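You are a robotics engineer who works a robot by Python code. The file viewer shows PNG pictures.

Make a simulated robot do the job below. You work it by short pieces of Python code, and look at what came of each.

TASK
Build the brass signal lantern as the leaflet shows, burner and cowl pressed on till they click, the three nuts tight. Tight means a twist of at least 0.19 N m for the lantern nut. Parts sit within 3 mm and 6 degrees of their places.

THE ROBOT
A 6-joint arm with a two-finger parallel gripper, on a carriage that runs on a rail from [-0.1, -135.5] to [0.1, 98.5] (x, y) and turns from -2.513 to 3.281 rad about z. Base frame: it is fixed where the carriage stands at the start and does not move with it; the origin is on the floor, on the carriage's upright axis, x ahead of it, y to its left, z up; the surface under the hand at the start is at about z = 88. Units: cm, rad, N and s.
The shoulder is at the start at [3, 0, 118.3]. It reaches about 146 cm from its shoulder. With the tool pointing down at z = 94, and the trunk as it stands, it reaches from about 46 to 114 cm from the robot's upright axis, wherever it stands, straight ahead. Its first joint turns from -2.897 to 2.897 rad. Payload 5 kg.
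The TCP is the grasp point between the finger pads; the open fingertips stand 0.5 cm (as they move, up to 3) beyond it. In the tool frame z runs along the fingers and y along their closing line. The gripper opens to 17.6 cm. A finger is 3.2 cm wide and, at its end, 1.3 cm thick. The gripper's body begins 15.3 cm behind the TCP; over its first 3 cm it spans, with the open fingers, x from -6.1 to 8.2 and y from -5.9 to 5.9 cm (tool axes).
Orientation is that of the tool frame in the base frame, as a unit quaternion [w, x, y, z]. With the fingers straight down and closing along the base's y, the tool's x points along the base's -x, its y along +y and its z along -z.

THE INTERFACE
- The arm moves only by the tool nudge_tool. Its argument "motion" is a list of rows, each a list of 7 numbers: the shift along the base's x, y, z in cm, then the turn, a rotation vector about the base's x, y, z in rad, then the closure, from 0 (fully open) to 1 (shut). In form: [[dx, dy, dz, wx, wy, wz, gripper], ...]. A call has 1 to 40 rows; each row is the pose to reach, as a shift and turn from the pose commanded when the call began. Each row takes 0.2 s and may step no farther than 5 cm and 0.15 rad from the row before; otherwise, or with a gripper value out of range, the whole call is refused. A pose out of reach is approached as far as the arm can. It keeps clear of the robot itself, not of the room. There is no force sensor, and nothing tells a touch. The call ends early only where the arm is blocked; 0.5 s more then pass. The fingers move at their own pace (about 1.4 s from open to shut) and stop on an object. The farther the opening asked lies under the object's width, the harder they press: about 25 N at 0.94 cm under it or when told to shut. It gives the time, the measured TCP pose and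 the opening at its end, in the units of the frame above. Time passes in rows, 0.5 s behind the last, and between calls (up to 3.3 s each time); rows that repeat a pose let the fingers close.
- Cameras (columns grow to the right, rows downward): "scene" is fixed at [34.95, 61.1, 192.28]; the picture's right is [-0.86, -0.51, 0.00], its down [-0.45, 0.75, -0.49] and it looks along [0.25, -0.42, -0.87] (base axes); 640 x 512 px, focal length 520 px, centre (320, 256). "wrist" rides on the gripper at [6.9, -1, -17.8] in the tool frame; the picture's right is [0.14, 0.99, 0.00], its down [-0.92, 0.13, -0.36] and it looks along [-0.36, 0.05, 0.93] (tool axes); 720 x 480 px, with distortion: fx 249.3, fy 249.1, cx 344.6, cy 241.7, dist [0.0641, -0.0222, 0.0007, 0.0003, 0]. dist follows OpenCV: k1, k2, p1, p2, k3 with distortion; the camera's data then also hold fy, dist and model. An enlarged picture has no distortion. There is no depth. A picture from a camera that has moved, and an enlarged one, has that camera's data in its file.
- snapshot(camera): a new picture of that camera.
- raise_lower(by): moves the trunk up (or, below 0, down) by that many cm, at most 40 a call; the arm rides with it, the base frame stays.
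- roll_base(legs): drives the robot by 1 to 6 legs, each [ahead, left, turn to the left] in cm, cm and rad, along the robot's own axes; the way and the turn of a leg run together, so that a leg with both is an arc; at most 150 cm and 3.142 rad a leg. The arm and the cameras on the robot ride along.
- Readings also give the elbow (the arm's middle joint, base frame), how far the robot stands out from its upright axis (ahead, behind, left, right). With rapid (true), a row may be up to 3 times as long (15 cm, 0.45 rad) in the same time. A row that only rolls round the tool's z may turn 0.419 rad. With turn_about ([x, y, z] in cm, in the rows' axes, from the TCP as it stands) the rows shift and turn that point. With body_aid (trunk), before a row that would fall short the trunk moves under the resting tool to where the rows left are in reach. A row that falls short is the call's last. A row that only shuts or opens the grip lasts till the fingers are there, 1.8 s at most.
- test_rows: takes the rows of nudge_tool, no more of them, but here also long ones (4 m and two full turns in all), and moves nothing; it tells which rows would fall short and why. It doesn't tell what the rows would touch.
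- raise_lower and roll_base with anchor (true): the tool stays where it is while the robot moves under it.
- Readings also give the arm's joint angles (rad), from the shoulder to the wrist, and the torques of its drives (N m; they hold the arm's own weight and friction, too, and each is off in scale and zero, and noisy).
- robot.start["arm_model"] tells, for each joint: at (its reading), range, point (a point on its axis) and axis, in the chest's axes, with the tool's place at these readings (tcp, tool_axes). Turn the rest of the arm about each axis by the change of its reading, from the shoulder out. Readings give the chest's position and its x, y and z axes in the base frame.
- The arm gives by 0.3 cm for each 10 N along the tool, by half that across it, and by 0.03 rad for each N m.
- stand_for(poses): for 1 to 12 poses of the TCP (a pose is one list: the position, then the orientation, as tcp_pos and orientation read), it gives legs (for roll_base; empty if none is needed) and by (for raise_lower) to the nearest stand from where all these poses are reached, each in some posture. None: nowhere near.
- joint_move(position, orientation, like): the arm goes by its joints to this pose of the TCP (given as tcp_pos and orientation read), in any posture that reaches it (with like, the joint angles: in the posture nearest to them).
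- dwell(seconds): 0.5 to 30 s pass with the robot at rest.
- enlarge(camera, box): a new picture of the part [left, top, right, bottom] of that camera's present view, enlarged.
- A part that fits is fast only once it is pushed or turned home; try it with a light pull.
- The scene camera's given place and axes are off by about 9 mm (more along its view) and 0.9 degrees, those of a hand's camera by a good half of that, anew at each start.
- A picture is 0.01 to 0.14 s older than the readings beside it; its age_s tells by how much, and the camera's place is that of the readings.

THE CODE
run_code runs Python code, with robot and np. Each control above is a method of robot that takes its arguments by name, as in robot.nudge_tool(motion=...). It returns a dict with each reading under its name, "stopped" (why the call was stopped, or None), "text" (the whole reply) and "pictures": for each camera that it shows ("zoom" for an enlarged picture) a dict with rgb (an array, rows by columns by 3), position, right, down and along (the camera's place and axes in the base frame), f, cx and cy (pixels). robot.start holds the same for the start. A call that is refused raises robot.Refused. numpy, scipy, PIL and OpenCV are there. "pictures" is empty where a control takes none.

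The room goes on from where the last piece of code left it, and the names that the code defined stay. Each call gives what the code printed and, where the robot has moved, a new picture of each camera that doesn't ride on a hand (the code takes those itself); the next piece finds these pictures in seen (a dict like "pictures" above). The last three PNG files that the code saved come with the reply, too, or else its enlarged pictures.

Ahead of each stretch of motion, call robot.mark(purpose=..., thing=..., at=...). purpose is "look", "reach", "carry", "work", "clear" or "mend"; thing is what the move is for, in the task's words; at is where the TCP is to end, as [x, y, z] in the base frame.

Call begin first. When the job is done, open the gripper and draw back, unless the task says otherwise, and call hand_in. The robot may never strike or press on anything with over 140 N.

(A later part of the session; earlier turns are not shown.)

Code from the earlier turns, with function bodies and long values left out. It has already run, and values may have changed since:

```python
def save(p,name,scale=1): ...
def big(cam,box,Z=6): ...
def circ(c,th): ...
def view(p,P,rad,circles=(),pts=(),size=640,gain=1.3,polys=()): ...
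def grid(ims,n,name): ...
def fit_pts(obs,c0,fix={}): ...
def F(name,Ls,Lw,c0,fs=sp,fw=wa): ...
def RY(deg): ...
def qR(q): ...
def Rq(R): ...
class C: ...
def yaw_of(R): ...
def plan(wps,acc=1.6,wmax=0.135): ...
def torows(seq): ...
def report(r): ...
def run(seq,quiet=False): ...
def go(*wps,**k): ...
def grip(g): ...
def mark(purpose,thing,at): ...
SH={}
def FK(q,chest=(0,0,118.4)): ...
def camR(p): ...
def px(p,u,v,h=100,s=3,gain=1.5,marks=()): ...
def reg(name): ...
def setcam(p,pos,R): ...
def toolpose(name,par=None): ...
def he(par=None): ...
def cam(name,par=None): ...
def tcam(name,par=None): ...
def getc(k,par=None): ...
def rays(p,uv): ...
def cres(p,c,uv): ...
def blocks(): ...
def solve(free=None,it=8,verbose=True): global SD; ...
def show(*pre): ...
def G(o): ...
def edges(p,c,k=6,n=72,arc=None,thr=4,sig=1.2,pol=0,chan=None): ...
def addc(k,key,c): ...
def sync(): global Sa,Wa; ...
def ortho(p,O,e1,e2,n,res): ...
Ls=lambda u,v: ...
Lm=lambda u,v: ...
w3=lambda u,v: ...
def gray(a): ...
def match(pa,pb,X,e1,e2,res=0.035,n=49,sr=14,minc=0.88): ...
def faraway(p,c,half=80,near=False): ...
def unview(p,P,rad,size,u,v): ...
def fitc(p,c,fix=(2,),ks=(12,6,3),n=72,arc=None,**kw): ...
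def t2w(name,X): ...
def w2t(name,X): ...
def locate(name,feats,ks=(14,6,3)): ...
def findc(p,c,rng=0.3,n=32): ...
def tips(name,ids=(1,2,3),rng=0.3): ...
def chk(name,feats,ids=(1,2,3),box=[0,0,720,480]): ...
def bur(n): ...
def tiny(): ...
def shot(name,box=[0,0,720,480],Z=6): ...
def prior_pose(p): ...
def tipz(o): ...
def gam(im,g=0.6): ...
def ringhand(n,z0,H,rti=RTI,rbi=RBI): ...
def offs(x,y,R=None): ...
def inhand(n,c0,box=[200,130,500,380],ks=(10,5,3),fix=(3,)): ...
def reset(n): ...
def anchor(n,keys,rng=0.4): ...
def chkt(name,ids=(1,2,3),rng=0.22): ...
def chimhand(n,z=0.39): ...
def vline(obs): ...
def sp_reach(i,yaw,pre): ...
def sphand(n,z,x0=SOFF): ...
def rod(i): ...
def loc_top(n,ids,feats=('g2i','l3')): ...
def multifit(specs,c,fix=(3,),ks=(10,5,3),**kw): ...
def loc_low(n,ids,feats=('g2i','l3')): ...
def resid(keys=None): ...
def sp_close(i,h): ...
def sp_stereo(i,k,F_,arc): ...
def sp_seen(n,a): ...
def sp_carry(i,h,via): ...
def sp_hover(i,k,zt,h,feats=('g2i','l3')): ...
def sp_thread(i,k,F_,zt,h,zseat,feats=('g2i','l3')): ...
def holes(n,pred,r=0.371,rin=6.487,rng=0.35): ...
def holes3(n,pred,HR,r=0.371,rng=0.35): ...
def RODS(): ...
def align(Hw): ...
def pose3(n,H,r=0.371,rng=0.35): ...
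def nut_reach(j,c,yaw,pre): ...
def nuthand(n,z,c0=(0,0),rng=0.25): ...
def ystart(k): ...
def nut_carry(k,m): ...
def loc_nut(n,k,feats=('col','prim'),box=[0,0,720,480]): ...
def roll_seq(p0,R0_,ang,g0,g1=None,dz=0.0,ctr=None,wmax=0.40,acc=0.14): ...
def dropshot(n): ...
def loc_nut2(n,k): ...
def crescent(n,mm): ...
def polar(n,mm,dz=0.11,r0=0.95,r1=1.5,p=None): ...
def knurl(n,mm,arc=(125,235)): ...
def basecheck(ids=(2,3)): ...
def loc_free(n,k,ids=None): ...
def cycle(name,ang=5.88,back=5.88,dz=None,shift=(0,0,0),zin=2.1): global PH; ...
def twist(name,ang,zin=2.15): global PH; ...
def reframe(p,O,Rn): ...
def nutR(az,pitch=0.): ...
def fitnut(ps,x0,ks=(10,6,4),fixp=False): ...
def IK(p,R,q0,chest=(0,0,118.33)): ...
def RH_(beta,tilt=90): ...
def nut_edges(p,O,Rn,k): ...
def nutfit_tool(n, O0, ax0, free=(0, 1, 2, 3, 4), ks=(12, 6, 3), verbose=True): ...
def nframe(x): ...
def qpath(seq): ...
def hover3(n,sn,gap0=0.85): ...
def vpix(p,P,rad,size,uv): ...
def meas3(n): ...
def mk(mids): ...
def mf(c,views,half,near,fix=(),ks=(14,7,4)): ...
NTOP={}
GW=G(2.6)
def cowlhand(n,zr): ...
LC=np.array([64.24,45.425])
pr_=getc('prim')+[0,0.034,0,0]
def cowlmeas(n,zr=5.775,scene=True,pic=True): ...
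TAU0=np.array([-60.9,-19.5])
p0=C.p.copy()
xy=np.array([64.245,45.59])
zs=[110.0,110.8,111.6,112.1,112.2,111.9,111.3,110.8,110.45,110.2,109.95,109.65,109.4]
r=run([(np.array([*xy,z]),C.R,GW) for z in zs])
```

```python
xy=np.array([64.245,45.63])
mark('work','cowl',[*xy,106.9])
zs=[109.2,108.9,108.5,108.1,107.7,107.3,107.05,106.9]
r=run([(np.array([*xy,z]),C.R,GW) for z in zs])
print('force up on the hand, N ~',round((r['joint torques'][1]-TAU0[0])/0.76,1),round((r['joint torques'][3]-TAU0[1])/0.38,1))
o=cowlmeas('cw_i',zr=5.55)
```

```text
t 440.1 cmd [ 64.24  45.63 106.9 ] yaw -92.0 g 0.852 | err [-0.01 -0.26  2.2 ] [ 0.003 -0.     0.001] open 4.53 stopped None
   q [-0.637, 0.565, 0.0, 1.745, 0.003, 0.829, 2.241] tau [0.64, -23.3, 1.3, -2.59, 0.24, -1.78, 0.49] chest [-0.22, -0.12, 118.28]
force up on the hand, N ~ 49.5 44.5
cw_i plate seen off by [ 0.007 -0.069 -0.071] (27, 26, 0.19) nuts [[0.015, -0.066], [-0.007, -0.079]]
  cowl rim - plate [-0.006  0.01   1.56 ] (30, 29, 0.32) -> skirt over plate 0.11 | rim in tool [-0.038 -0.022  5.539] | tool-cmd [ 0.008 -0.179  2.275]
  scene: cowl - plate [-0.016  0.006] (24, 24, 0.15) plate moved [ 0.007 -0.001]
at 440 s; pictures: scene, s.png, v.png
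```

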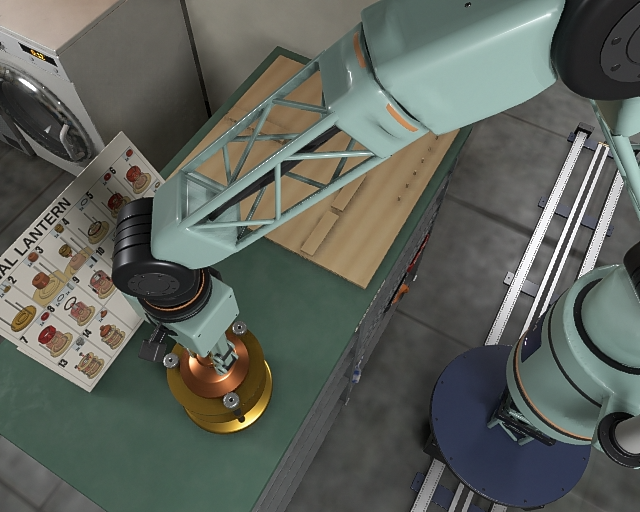

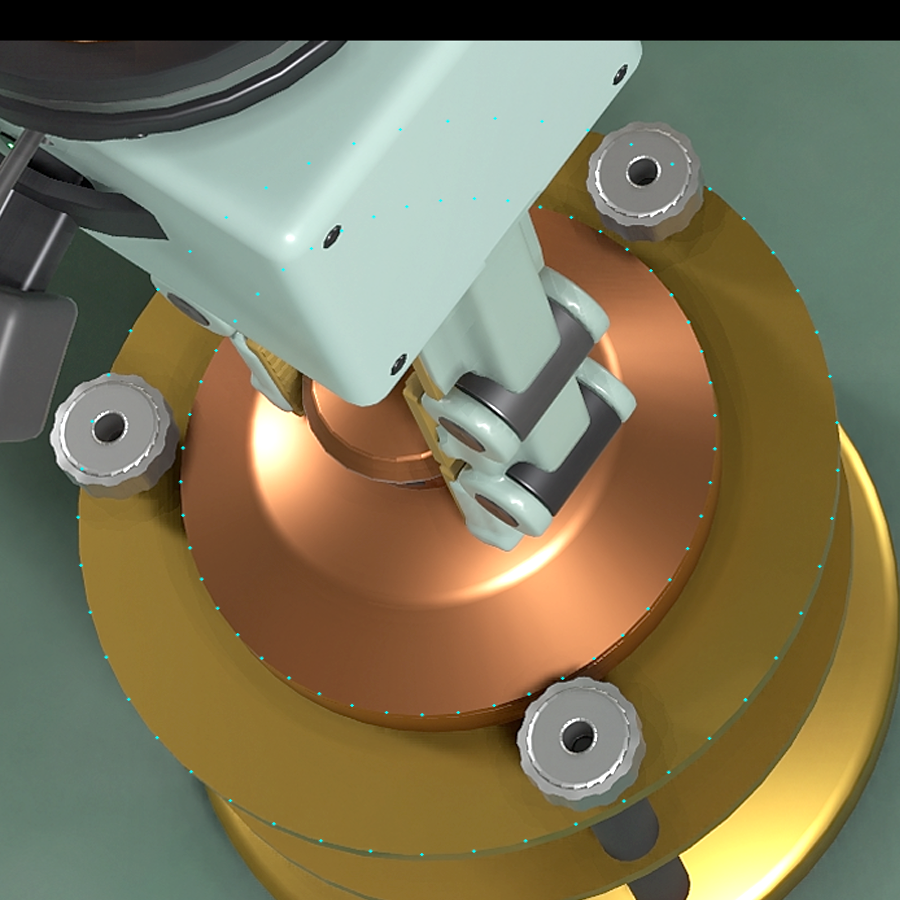

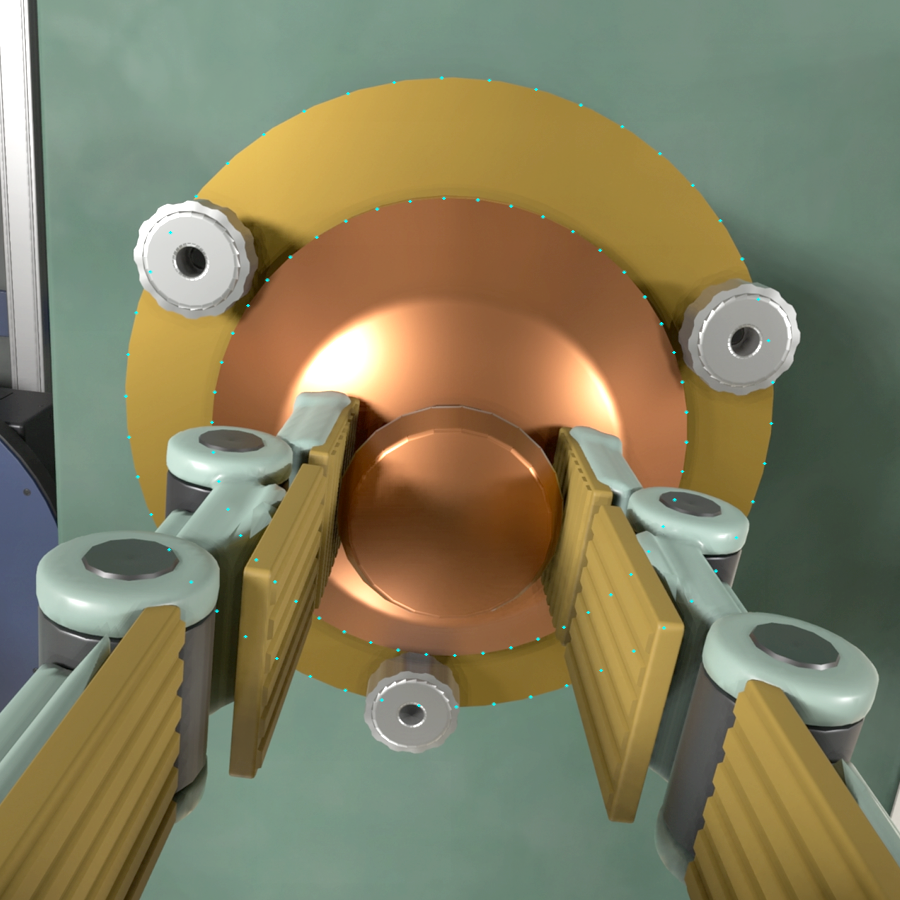

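```python
mark('work','cowl',[*xy,109.25])
zs=[107.2,107.7,108.2,108.6,108.85,109.05,109.17,109.25]
r=run([(np.array([*xy,z]),C.R,GW) for z in zs])
print('force up on the hand, N ~',round((r['joint torques'][1]-TAU0[0])/0.76,1),round((r['joint torques'][3]-TAU0[1])/0.38,1))
o=cowlmeas('cw_j',zr=5.57)
```

```text
t 441.8 cmd [ 64.24  45.63 109.25] yaw -92.0 g 0.852 | err [-0.01 -0.25 -0.14] [0.001 0.001 0.001] open 4.47 stopped None
   q [-0.637, 0.562, 0.0, 1.749, 0.003, 0.831, 2.241] tau [-0.21, -62.31, 0.98, -19.96, 0.3, 0.17, 0.41] chest [0.17, 0.05, 118.3]
force up on the hand, N ~ -1.9 -1.2
cw_j plate seen off by [ 0.054 -0.049 -0.015] (27, 26, 0.2) nuts [[0.061, -0.049], [0.039, -0.054]]
  cowl rim - plate [-0.008  0.011  1.561] (29, 27, 0.28) -> skirt over plate 0.111 | rim in tool [-0.035 -0.01   5.54 ] | tool-cmd [ 0.003 -0.173 -0.073]
  scene: cowl - plate [-0.017  0.006] (24, 24, 0.14) plate moved [ 0.008 -0.   ]
at 442 s; pictures: scene, s.png, v.png
```

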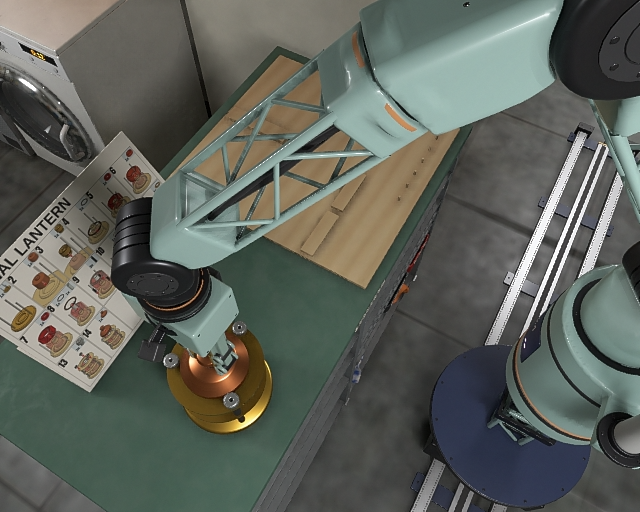

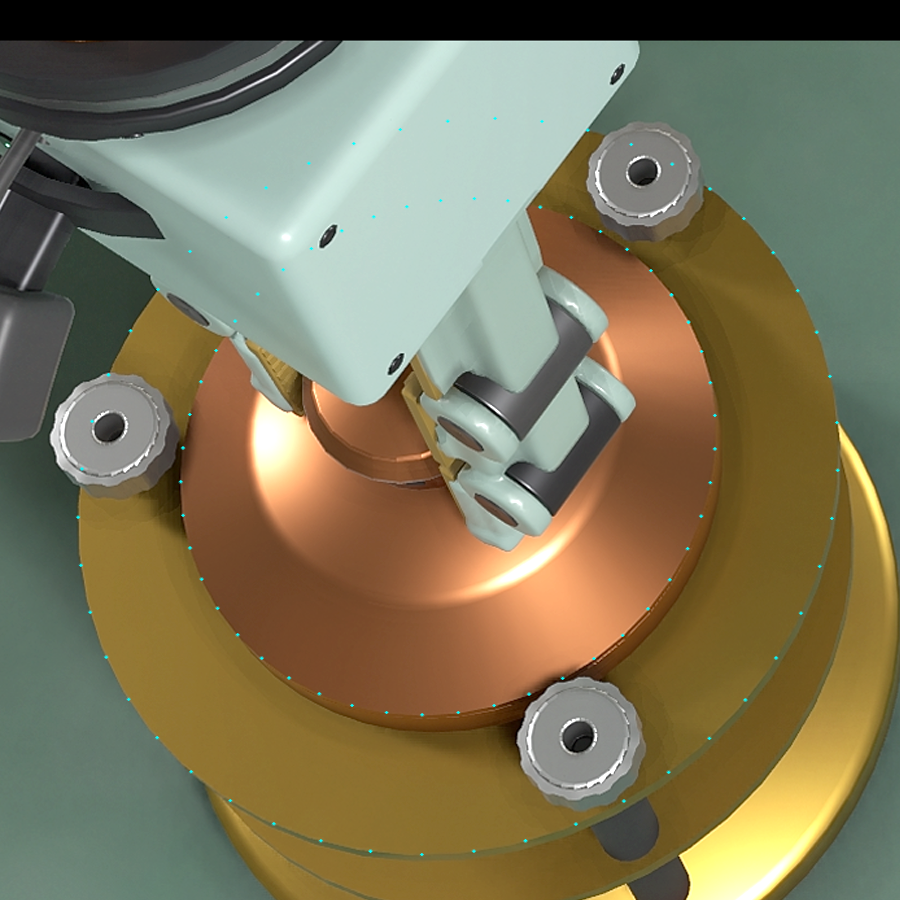

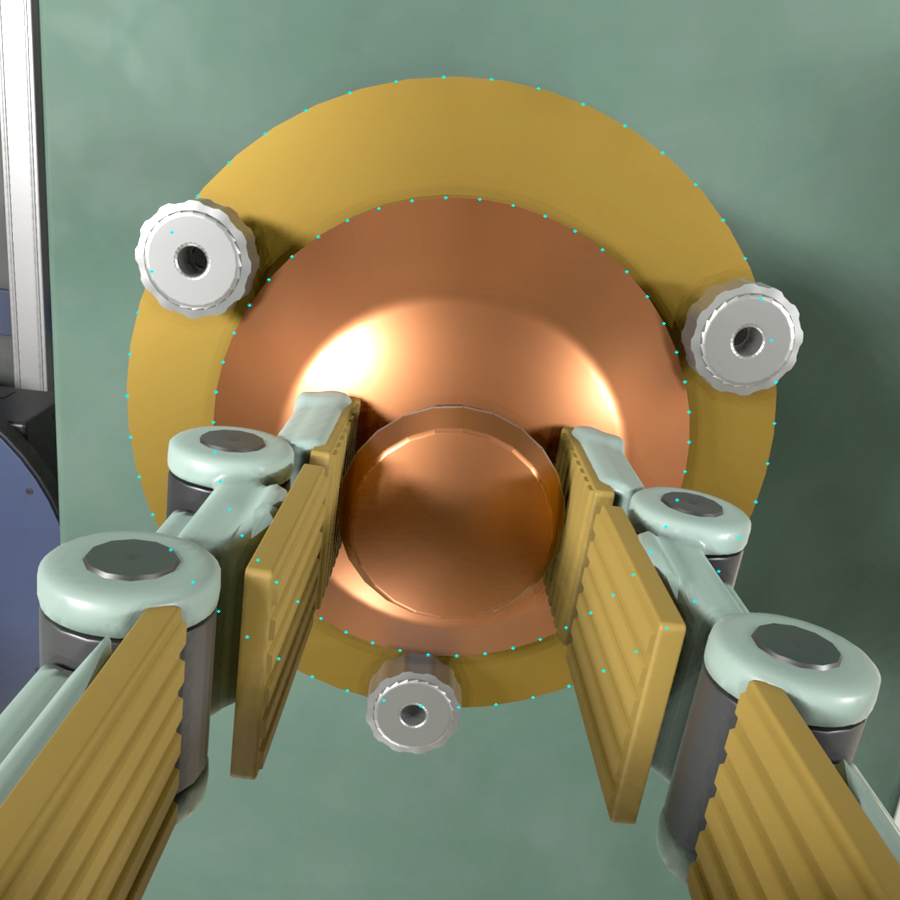

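```python
mark('work','cowl',[*xy,109.55])
r=run([(np.array([*xy,z]),C.R,GW) for z in (109.35,109.45,109.55)])
print('force up on the hand, N ~',round((r['joint torques'][1]-TAU0[0])/0.76,1),round((r['joint torques'][3]-TAU0[1])/0.38,1))
o=cowlmeas('cw_k',zr=5.57)
```

```text
t 442.6 cmd [ 64.24  45.63 109.55] yaw -92.0 g 0.852 | err [ 0.02 -0.15  0.1 ] [ 0.     0.003 -0.002] open 4.47 stopped None
   q [-0.639, 0.56, 0.0, 1.742, 0.002, 0.84, 2.243] tau [1.5, -61.05, 1.75, -19.25, 0.35, 0.12, 0.53] chest [0.16, 0.04, 118.32]
force up on the hand, N ~ -0.2 0.7
cw_k plate seen off by [0.018 0.003 0.08 ] (26, 26, 0.18) nuts [[0.032, -0.001], [0.011, -0.001]]
  cowl rim - plate [0.047 0.072 1.922] (30, 28, 0.22) -> skirt over plate 0.472 | rim in tool [-0.029 -0.013  5.556] | tool-cmd [ 0.068 -0.112  0.005]
  scene: cowl - plate [0.033 0.069] (24, 23, 0.13) plate moved [ 0.009 -0.   ]
at 443 s; pictures: scene, s.png, v.png
```

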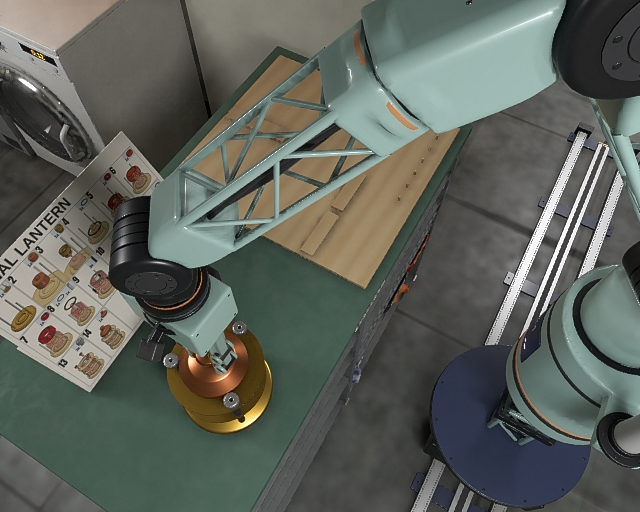

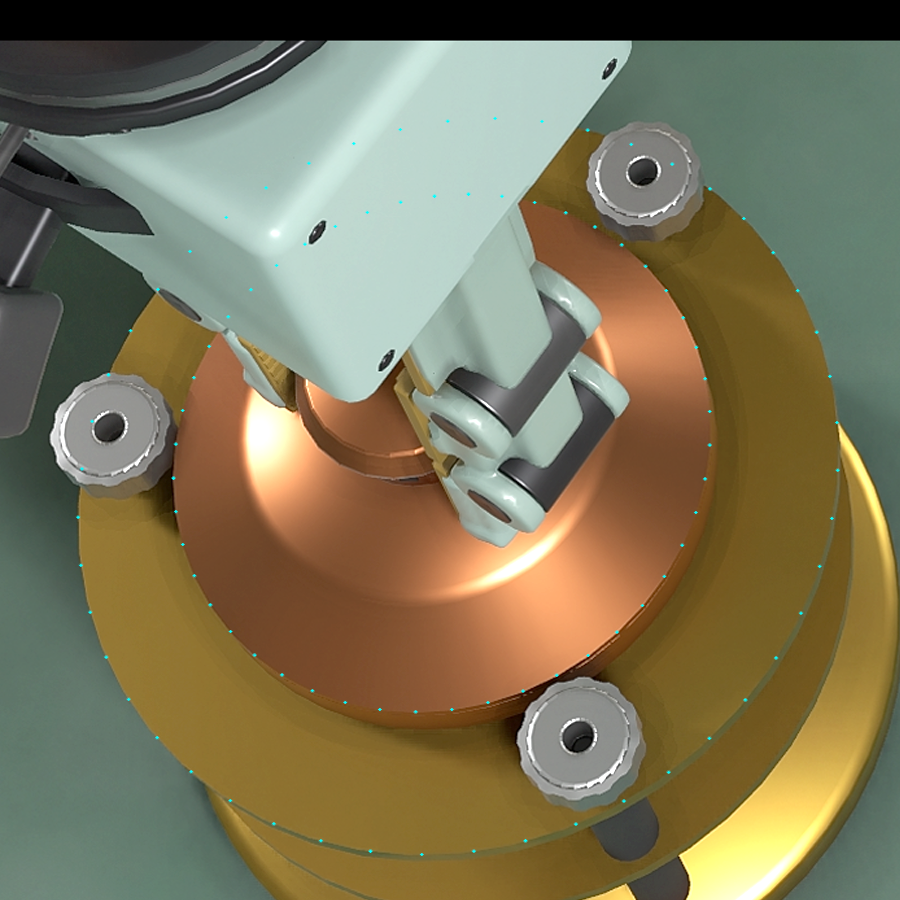

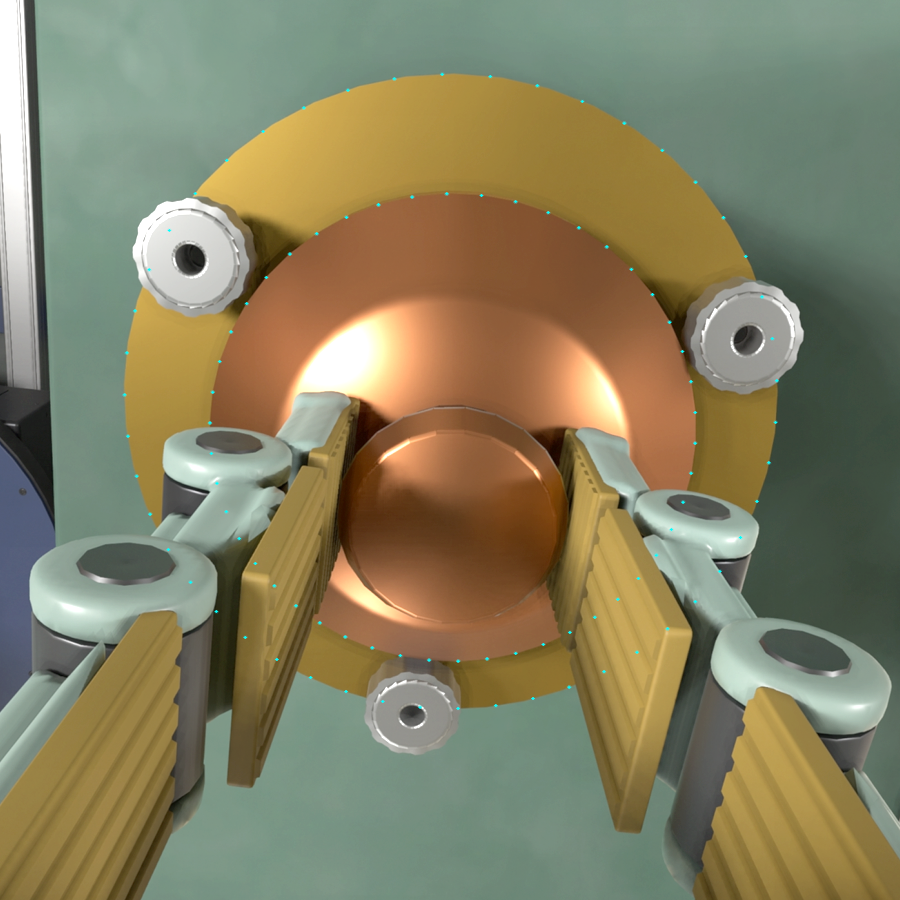

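```python
for n in ('cw_a','cw_b'):
    t,R=toolpose(n); pw=cam(n); az=88
    c=[65.46,-24.57,90.35,5.89]
    f=fitc(pw,c,fix=(3,),ks=(12,5,3),arc=[(az-45,az+45),(az+70,az+80),(az-80,az-70),(az+150,az+165),(az+195,az+210)])
    print(n,'tool',t.round(3),'reading',SH[n]['tcp'],'rim',f.round(3),fitc.q)
for n in ('cw_c','cw_d','cw_e','cw_f','cw_g','cw_h','cw_i','cw_j','cw_k'):
    t,R=toolpose(n); print(n,t.round(3),np.round(SH[n]['tcp'],2),(R*C.R.inv()).as_rotvec().round(4))
# side views: rim edge to skirt bottom
ims=[]
for k in ('g_a','g_b','n3_a'):
    p=cam(k); a=np.arctan2(p['position'][1]+24.58,p['position'][0]-65.46)+(0.35 if k!='n3_a' else -0.5)*(1)
    P=np.array([65.46+5.89*np.cos(a),-24.58+5.89*np.sin(a),89.6])
    ims.append(gam(view(p,P,1.6,pts=[[P[0],P[1],z] for z in (88.83,89.33,89.83,90.03,90.28,90.38)],size=520),0.7))
save(np.hstack(ims),'v.png')
save(gam(view(cam('S_cw_i'),[LC[0]-4.2,LC[1]+4.2,102.6],3.2,size=800),0.7),'s.png')
```

```text
cw_a tool [ 65.486 -24.52   99.409] reading [ 65.41 -24.43  99.45] rim [ 65.47  -24.564  90.364   5.89 ] (30, 30, 0.17)
cw_b tool [ 65.476 -24.585  96.184] reading [ 65.53 -24.55  96.19] rim [ 65.462 -24.603  90.386   5.89 ] (30, 30, 0.21)
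cw_c [ 64.185  45.405 112.36 ] [ 64.23  45.29 112.29] [ 0.002 -0.     0.   ]
cw_d [ 64.35   45.346 110.564] [ 64.32  45.32 110.46] [ 0.002  0.001 -0.   ]
cw_e [ 64.331  45.376 109.538] [ 64.27  45.54 109.52] [ 0.002  0.001 -0.001]
cw_f [ 64.181  45.422 109.249] [ 64.18  45.4  109.23] [ 0.004 -0.001 -0.003]
cw_g [ 64.33   45.317 109.624] [ 64.33  45.29 109.54] [ 0.006  0.003 -0.002]
cw_h [ 64.195  45.338 109.457] [ 64.24  45.29 109.55] [ 0.003 -0.    -0.001]
cw_i [ 64.26   45.382 109.105] [ 64.24  45.37 109.1 ] [ 0.004 -0.001 -0.   ]
cw_j [ 64.302  45.408 109.162] [ 64.24  45.38 109.11] [ 0.002  0.001 -0.001]
cw_k [ 64.331  45.521 109.634] [ 64.27  45.48 109.65] [ 0.001  0.002 -0.001]
at 443 s; pictures: v.png, s.png
```

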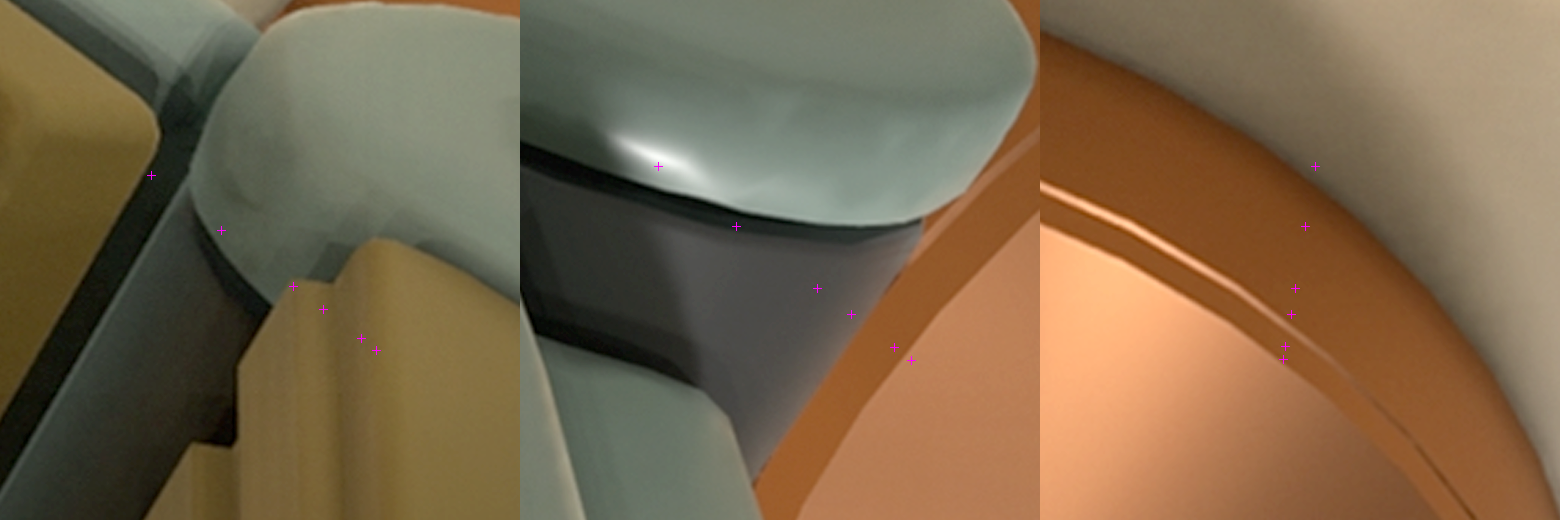

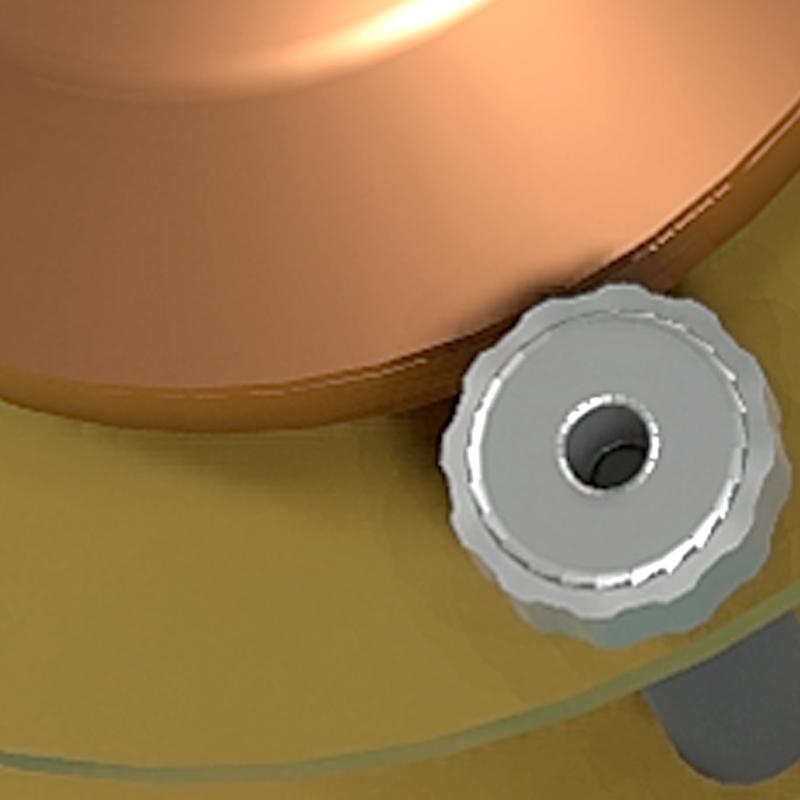

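```python
xy=np.array([64.225,45.60])
mark('work','cowl',[*xy,109.4])
zs=[110.0,110.9,112.2,113.6,114.6,114.9,114.4,113.3,112.2,111.4,110.85,110.45,110.15,109.9,109.65,109.4]
r=run([(np.array([*xy,z]),C.R,GW) for z in zs])
def load(r): 
    t=r['joint torques']; print('force up on the hand, N ~',round((t[1]-TAU0[0])/0.76,1),round((t[3]-TAU0[1])/0.38,1))
load(r)
o=cowlmeas('cw_l',zr=5.56,scene=False)
```

```text
t 446.1 cmd [ 64.22  45.6  109.4 ] yaw -92.0 g 0.852 | err [-0.14 -0.2  -0.04] [ 0.     0.003 -0.002] open 4.47 stopped None
   q [-0.639, 0.56, 0.0, 1.747, 0.002, 0.834, 2.244] tau [0.19, -62.33, 0.59, -18.75, 0.5, 0.4, 0.37] chest [0.17, 0.04, 118.31]
force up on the hand, N ~ -1.9 2.0
cw_l plate seen off by [ 0.042  0.01  -0.09 ] (25, 25, 0.22) nuts [[0.054, 0.005], [0.033, 0.006]]
  cowl rim - plate [-0.046  0.035  1.819] (29, 27, 0.17) -> skirt over plate 0.369 | rim in tool [-0.029 -0.013  5.56 ] | tool-cmd [-0.011 -0.121  0.054]
at 446 s; pictures: scene, v.png
```

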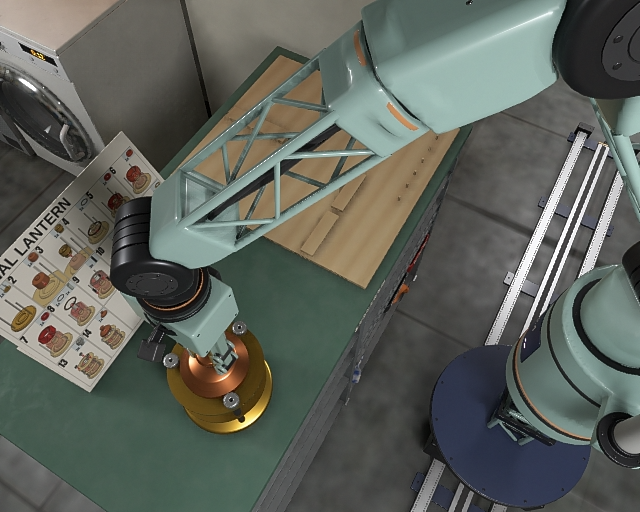

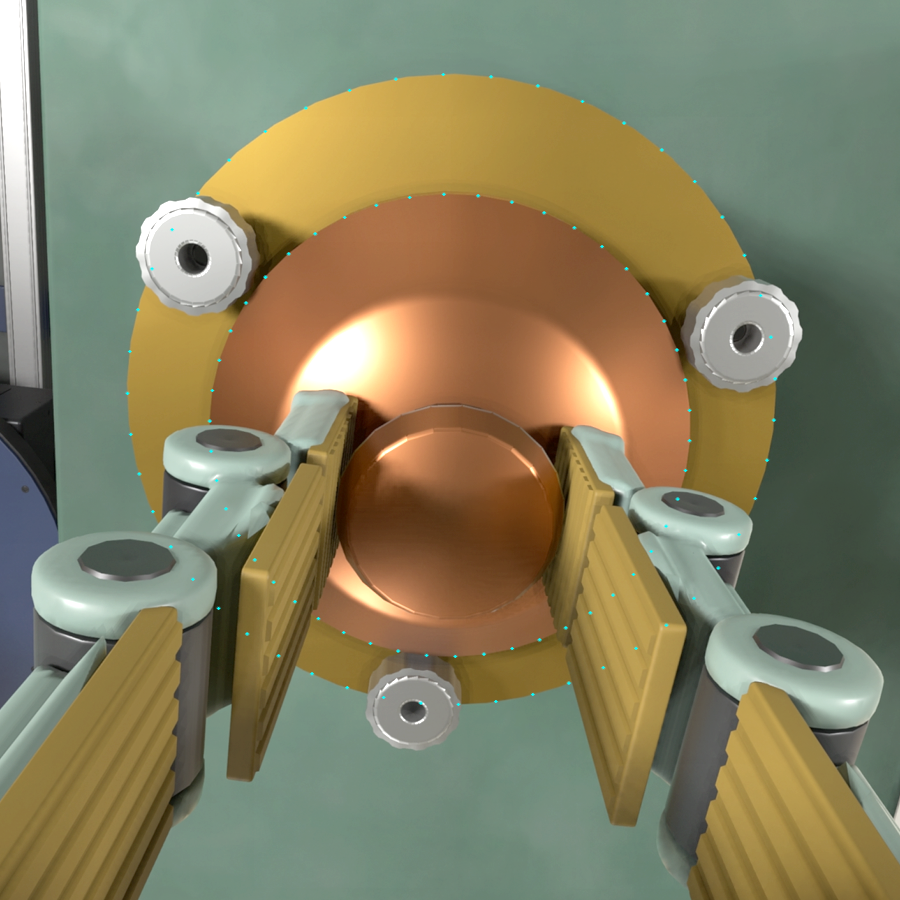

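```python
mark('work','cowl',[*xy,108.0])
log=[]
for j,z in enumerate((109.08,108.85,108.55,108.1)):
    r=run([(np.array([*xy,z]),C.R,GW)],quiet=True); load(r)
    o=cowlmeas('cw_m%d'%j,zr=5.56,scene=False,pic=(j==3)); log.append(o['rel'])
print(np.round(log,3))
```

```text
force up on the hand, N ~ -0.7 1.4
cw_m0 plate seen off by [ 0.042 -0.038 -0.052] (27, 27, 0.17) nuts [[0.06, -0.049], [0.038, -0.039]]
  cowl rim - plate [-0.022  0.019  1.588] (30, 28, 0.25) -> skirt over plate 0.138 | rim in tool [-0.03  -0.013  5.561] | tool-cmd [ 0.017 -0.138  0.145]
force up on the hand, N ~ 6.2 7.4
cw_m1 plate seen off by [-0.007  0.009 -0.014] (27, 26, 0.19) nuts [[0.005, 0.002], [-0.016, 0.006]]
  cowl rim - plate [-0.005  0.01   1.553] (29, 26, 0.31) -> skirt over plate 0.103 | rim in tool [-0.029 -0.012  5.562] | tool-cmd [ 0.027 -0.148  0.341]
force up on the hand, N ~ 14.9 14.7
cw_m2 plate seen off by [-0.072  0.04  -0.056] (27, 26, 0.2) nuts [[-0.06, 0.033], [-0.081, 0.037]]
  cowl rim - plate [-0.005  0.009  1.553] (30, 28, 0.23) -> skirt over plate 0.103 | rim in tool [-0.029 -0.012  5.562] | tool-cmd [ 0.027 -0.148  0.641]
force up on the hand, N ~ 24.4 24.9
cw_m3 plate seen off by [-0.08   0.03  -0.057] (27, 26, 0.23) nuts [[-0.068, 0.023], [-0.09, 0.027]]
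  cowl rim - plate [-0.005  0.009  1.554] (30, 28, 0.29) -> skirt over plate 0.104 | rim in tool [-0.03  -0.012  5.561] | tool-cmd [ 0.027 -0.148  1.092]
[[-0.022  0.019  1.588]
 [-0.005  0.01   1.553]
 [-0.005  0.009  1.553]
 [-0.005  0.009  1.554]]
at 448 s; pictures: scene, v.png
```

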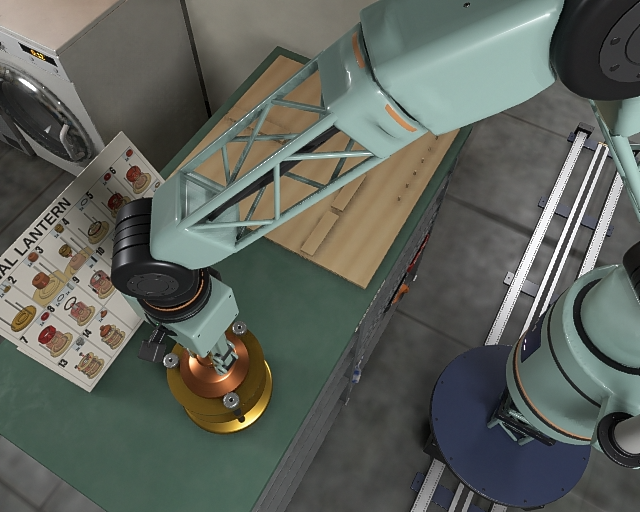

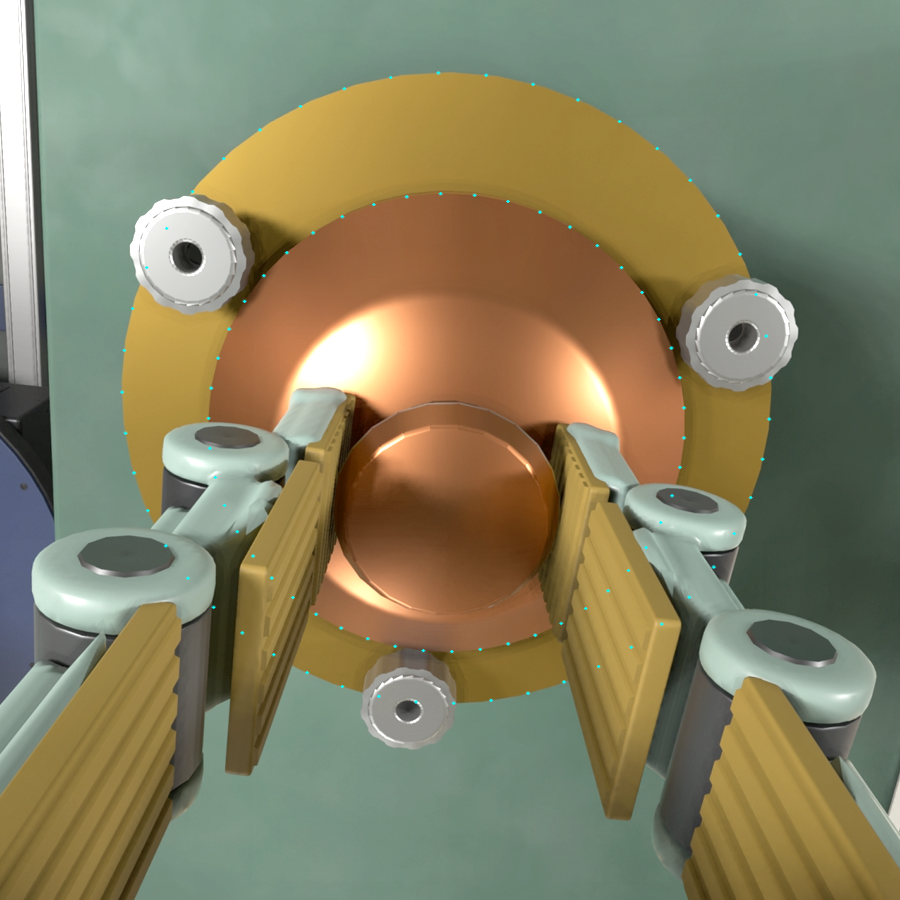

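```python
mark('work','cowl',[*xy,109.26])
r=run([(np.array([*xy,z]),C.R,GW) for z in (108.35,108.65,108.9,109.07,109.18,109.26)]); load(r)
o=cowlmeas('cw_n',zr=5.56)
```

```text
t 449.3 cmd [ 64.22  45.6  109.26] yaw -92.0 g 0.852 | err [ 0.02 -0.14 -0.1 ] [ 0.003 -0.    -0.002] open 4.47 stopped None
   q [-0.639, 0.562, 0.0, 1.749, 0.002, 0.831, 2.243] tau [0.49, -61.59, 1.1, -19.84, 0.21, 0.75, 0.46] chest [0.11, 0.05, 118.28]
force up on the hand, N ~ -0.9 -0.9
cw_n plate seen off by [-0.019  0.013 -0.029] (27, 26, 0.21) nuts [[-0.006, 0.006], [-0.029, 0.009]]
  cowl rim - plate [-0.005  0.009  1.556] (30, 28, 0.29) -> skirt over plate 0.106 | rim in tool [-0.03  -0.014  5.561] | tool-cmd [ 0.028 -0.148 -0.067]
  scene: cowl - plate [-0.013  0.004] (24, 24, 0.14) plate moved [ 0.008 -0.001]
at 449 s; pictures: scene, s.png, v.png
```

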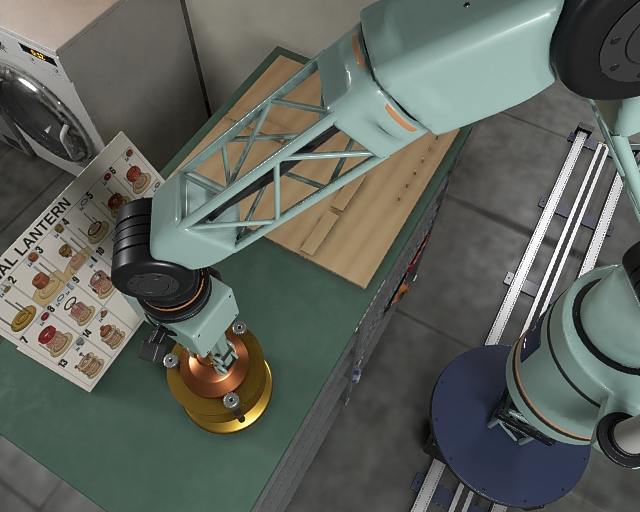

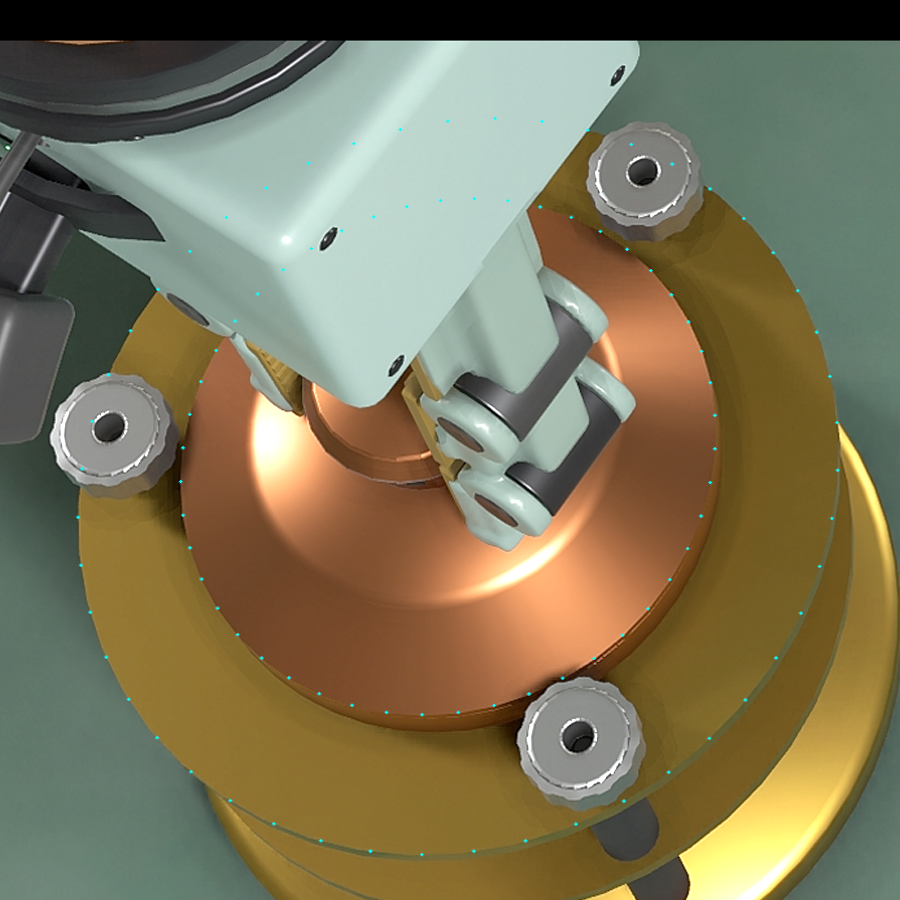

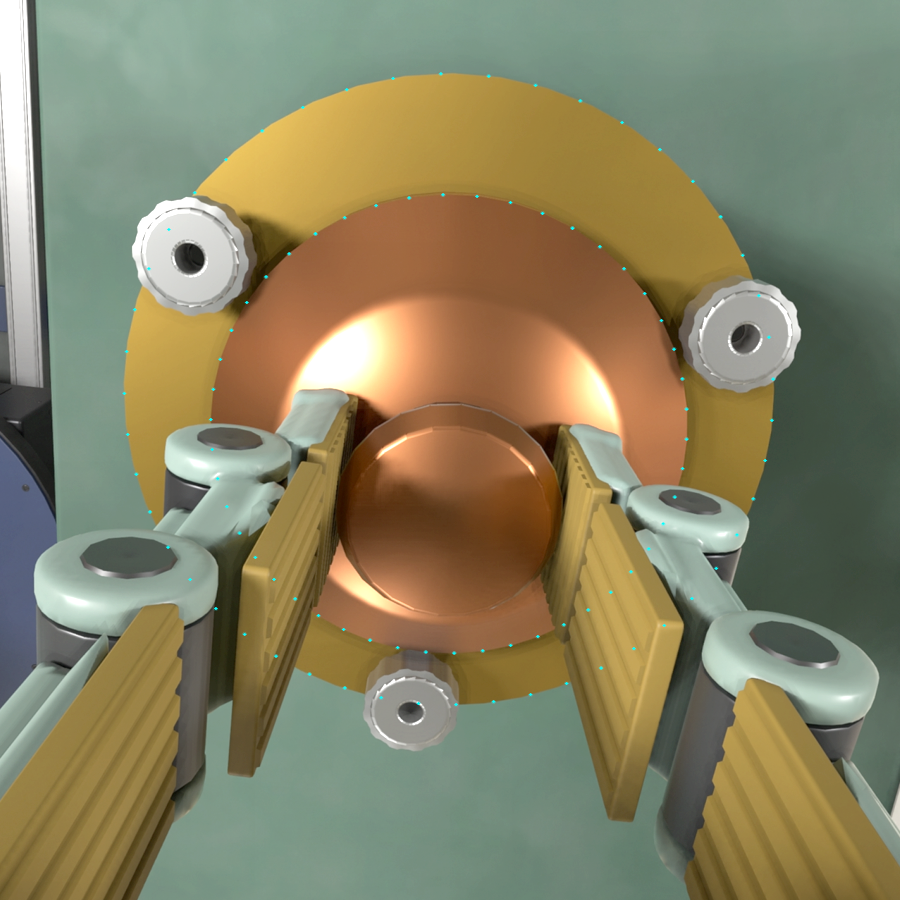

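```python
mark('work','cowl',[*xy,109.34])
r=run([(np.array([*xy,z]),C.R,GW) for z in (109.30,109.34)]); load(r)
o=cowlmeas('cw_o',zr=5.56,pic=False); tiny()
```

```text
t 449.8 cmd [ 64.22  45.6  109.34] yaw -92.0 g 0.852 | err [ 0.02 -0.14 -0.18] [ 0.003 -0.    -0.002] open 4.47 stopped None
   q [-0.639, 0.562, 0.0, 1.749, 0.002, 0.831, 2.243] tau [0.61, -64.05, 1.58, -20.75, 0.16, 0.3, 0.65] chest [0.11, 0.05, 118.28]
force up on the hand, N ~ -4.1 -3.3
cw_o plate seen off by [-0.016  0.016 -0.029] (27, 26, 0.19) nuts [[-0.003, 0.008], [-0.026, 0.012]]
  cowl rim - plate [-0.005  0.009  1.555] (30, 28, 0.27) -> skirt over plate 0.105 | rim in tool [-0.03  -0.014  5.562] | tool-cmd [ 0.029 -0.148 -0.147]
  scene: cowl - plate [-0.012  0.004] (24, 24, 0.15) plate moved [ 0.008 -0.001]
at 450 s; pictures: scene, z.png
```

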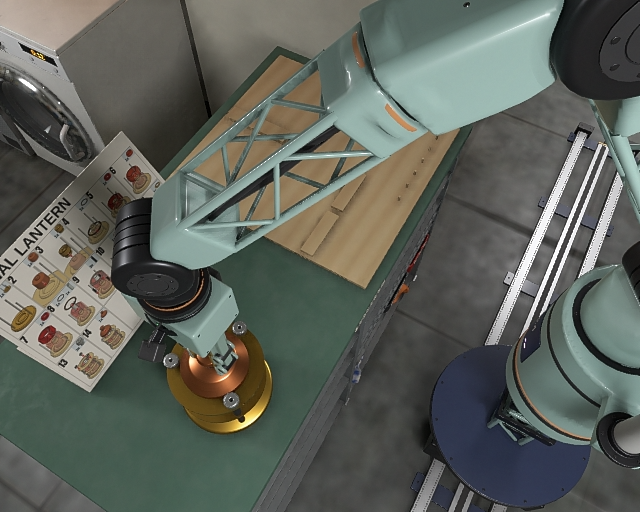

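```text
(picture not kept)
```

```python
end=np.array([59,28,125.0])
mark('clear','cowl',end)
p0=np.array([*xy,109.17]); g1=G(7.0)
sv=(C.p.copy(),C.g); C.p=p0; C.g=g1
s2=plan([dict(p=p0+[0,0,8],R=C.R,g=G(9)),dict(p=end,R=C.R,g=0.0)])
C.p,C.g=sv
seq=[(p0,C.R,GW),(p0,C.R,g1)]+s2
print([(np.round(s[0],1).tolist(),round(s[2],2)) for s in seq])
t=robot.test_rows(motion=torows(seq)); print(t['text'][:200]); assert 'every row' in t['text']
run(seq)
SH['S_end']=big('scene',[150,310,280,440],6); ps=cam('S_end')
fs=fitc(ps,[pr_[0],pr_[1],pr_[2]+1.555,5.89],fix=(2,3),ks=(4,2),arc=[(45,100),(200,255),(285,300),(-5,15)])
f2=fitc(ps,pr_,fix=(2,3),ks=(3,2),arc=[(50,130),(170,250)])
print('scene: cowl - plate',(fs-f2)[:2].round(3),'plate moved',(f2-pr_)[:2].round(3))
for i in (1,2,3):
    f=fitc(ps,NTOP[i],fix=(2,),ks=(3,2)); print('nut',i,(f-NTOP[i])[:2].round(3))
save(gam(ps['rgb'],0.8),'s.png',1.2)
shot('end'); reg('end')
save(gam(view(cam('end'),[*LC,98],17,size=1000),0.75),'v.png')
```

```text
[([64.2, 45.6, 109.2], 0.85), ([64.2, 45.6, 109.2], 0.6), ([64.2, 45.6, 109.8], 0.59), ([64.2, 45.6, 111.8], 0.57), ([64.2, 45.4, 115.0], 0.52), ([63.7, 43.8, 117.7], 0.45), ([62.7, 40.5, 119.4], 0.35), ([61.6, 36.8, 121.1], 0.25), ([60.5, 33.2, 122.7], 0.14), ([59.7, 30.3, 124.0], 0.06), ([59.2, 28.6, 124.7], 0.02), ([59.0, 28.0, 125.0], 0.0)]
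every row is in reach
t 453.1 cmd [ 59.  28. 125.] yaw -92.0 g 0.000 | err [ 0.12 -0.11  0.09] [ 0.007 -0.002  0.004] open 17.6 stopped None
   q [-0.457, 0.251, 0.0, 1.892, 0.007, 0.995, 2.058] tau [0.79, -42.94, 2.05, -20.62, 0.37, 0.36, 0.53] chest [0.09, 0.04, 118.29]
scene: cowl - plate [-0.015  0.006] plate moved [ 0.007 -0.001]
nut 1 [0.002 0.001]
nut 2 [0.001 0.001]
nut 3 [0.001 0.001]
at 453 s; pictures: scene, s.png, v.png
```

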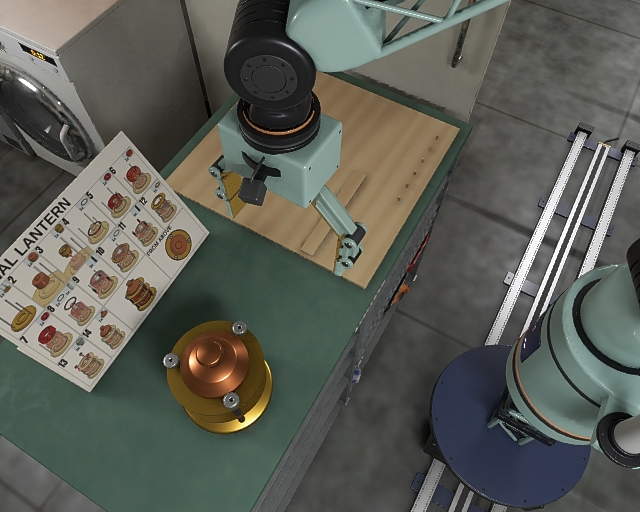

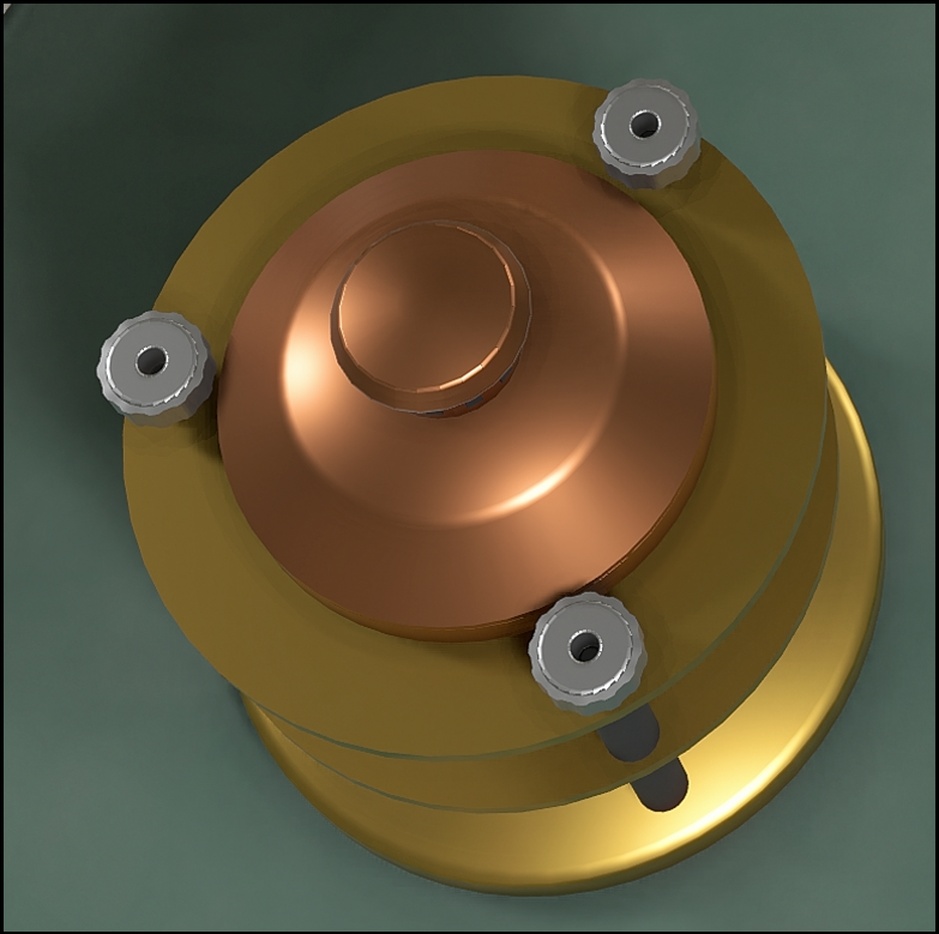

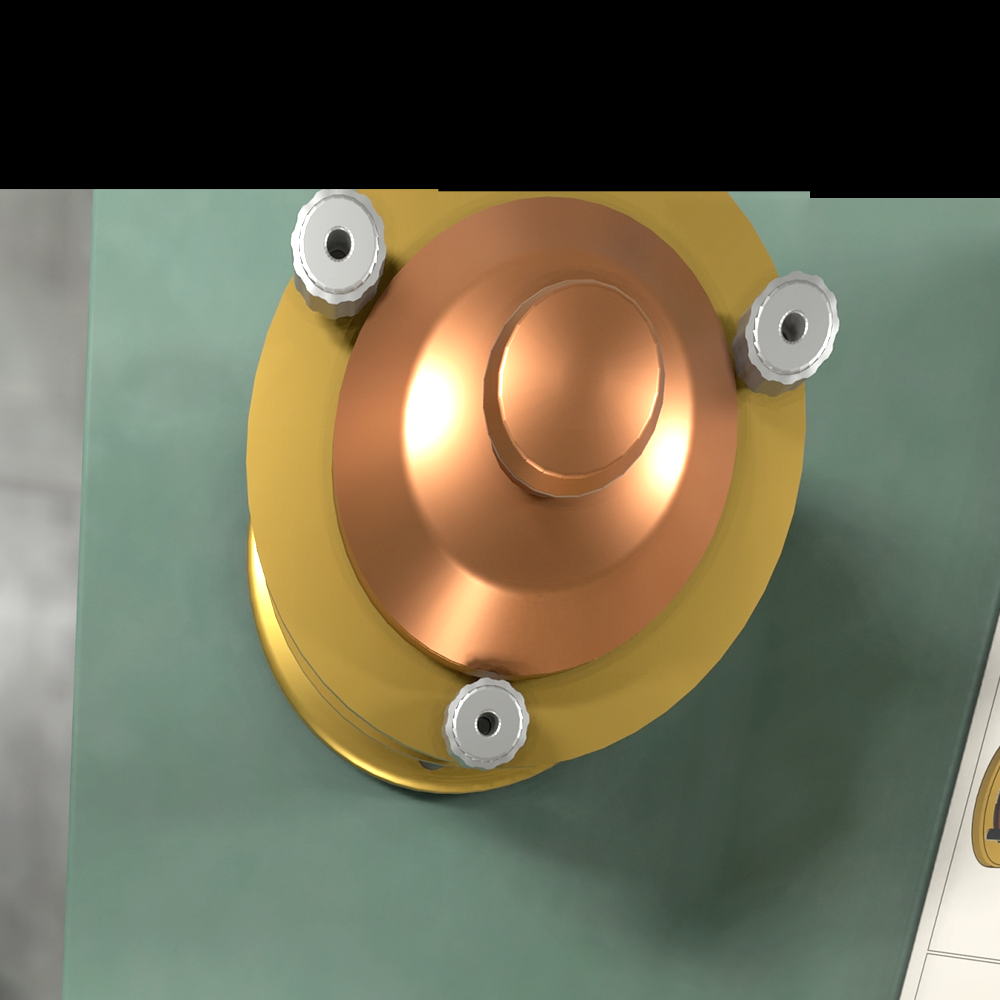

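```python
a=robot.start['pictures']['scene']['rgb']; b=robot.snapshot(camera='scene')['pictures']['scene']['rgb']
save(np.hstack([a,b]),'s.png',1.2)
ims=[]
for k in ('S_r3','S_l','S_end'):
    p=cam(k); ims.append(np.hstack([gam(view(p,NTOP[i][:3],1.7,size=260),0.8) for i in (1,2,3)]))
save(np.vstack(ims),'v.png')
print(basecheck((2,3)) if False else '')
save(gam(view(cam('n3_d'),np.array([90,38,99.0]),26,size=1100),0.9),'w.png')
```

```text
at 453 s; pictures: s.png, v.png, w.png
```

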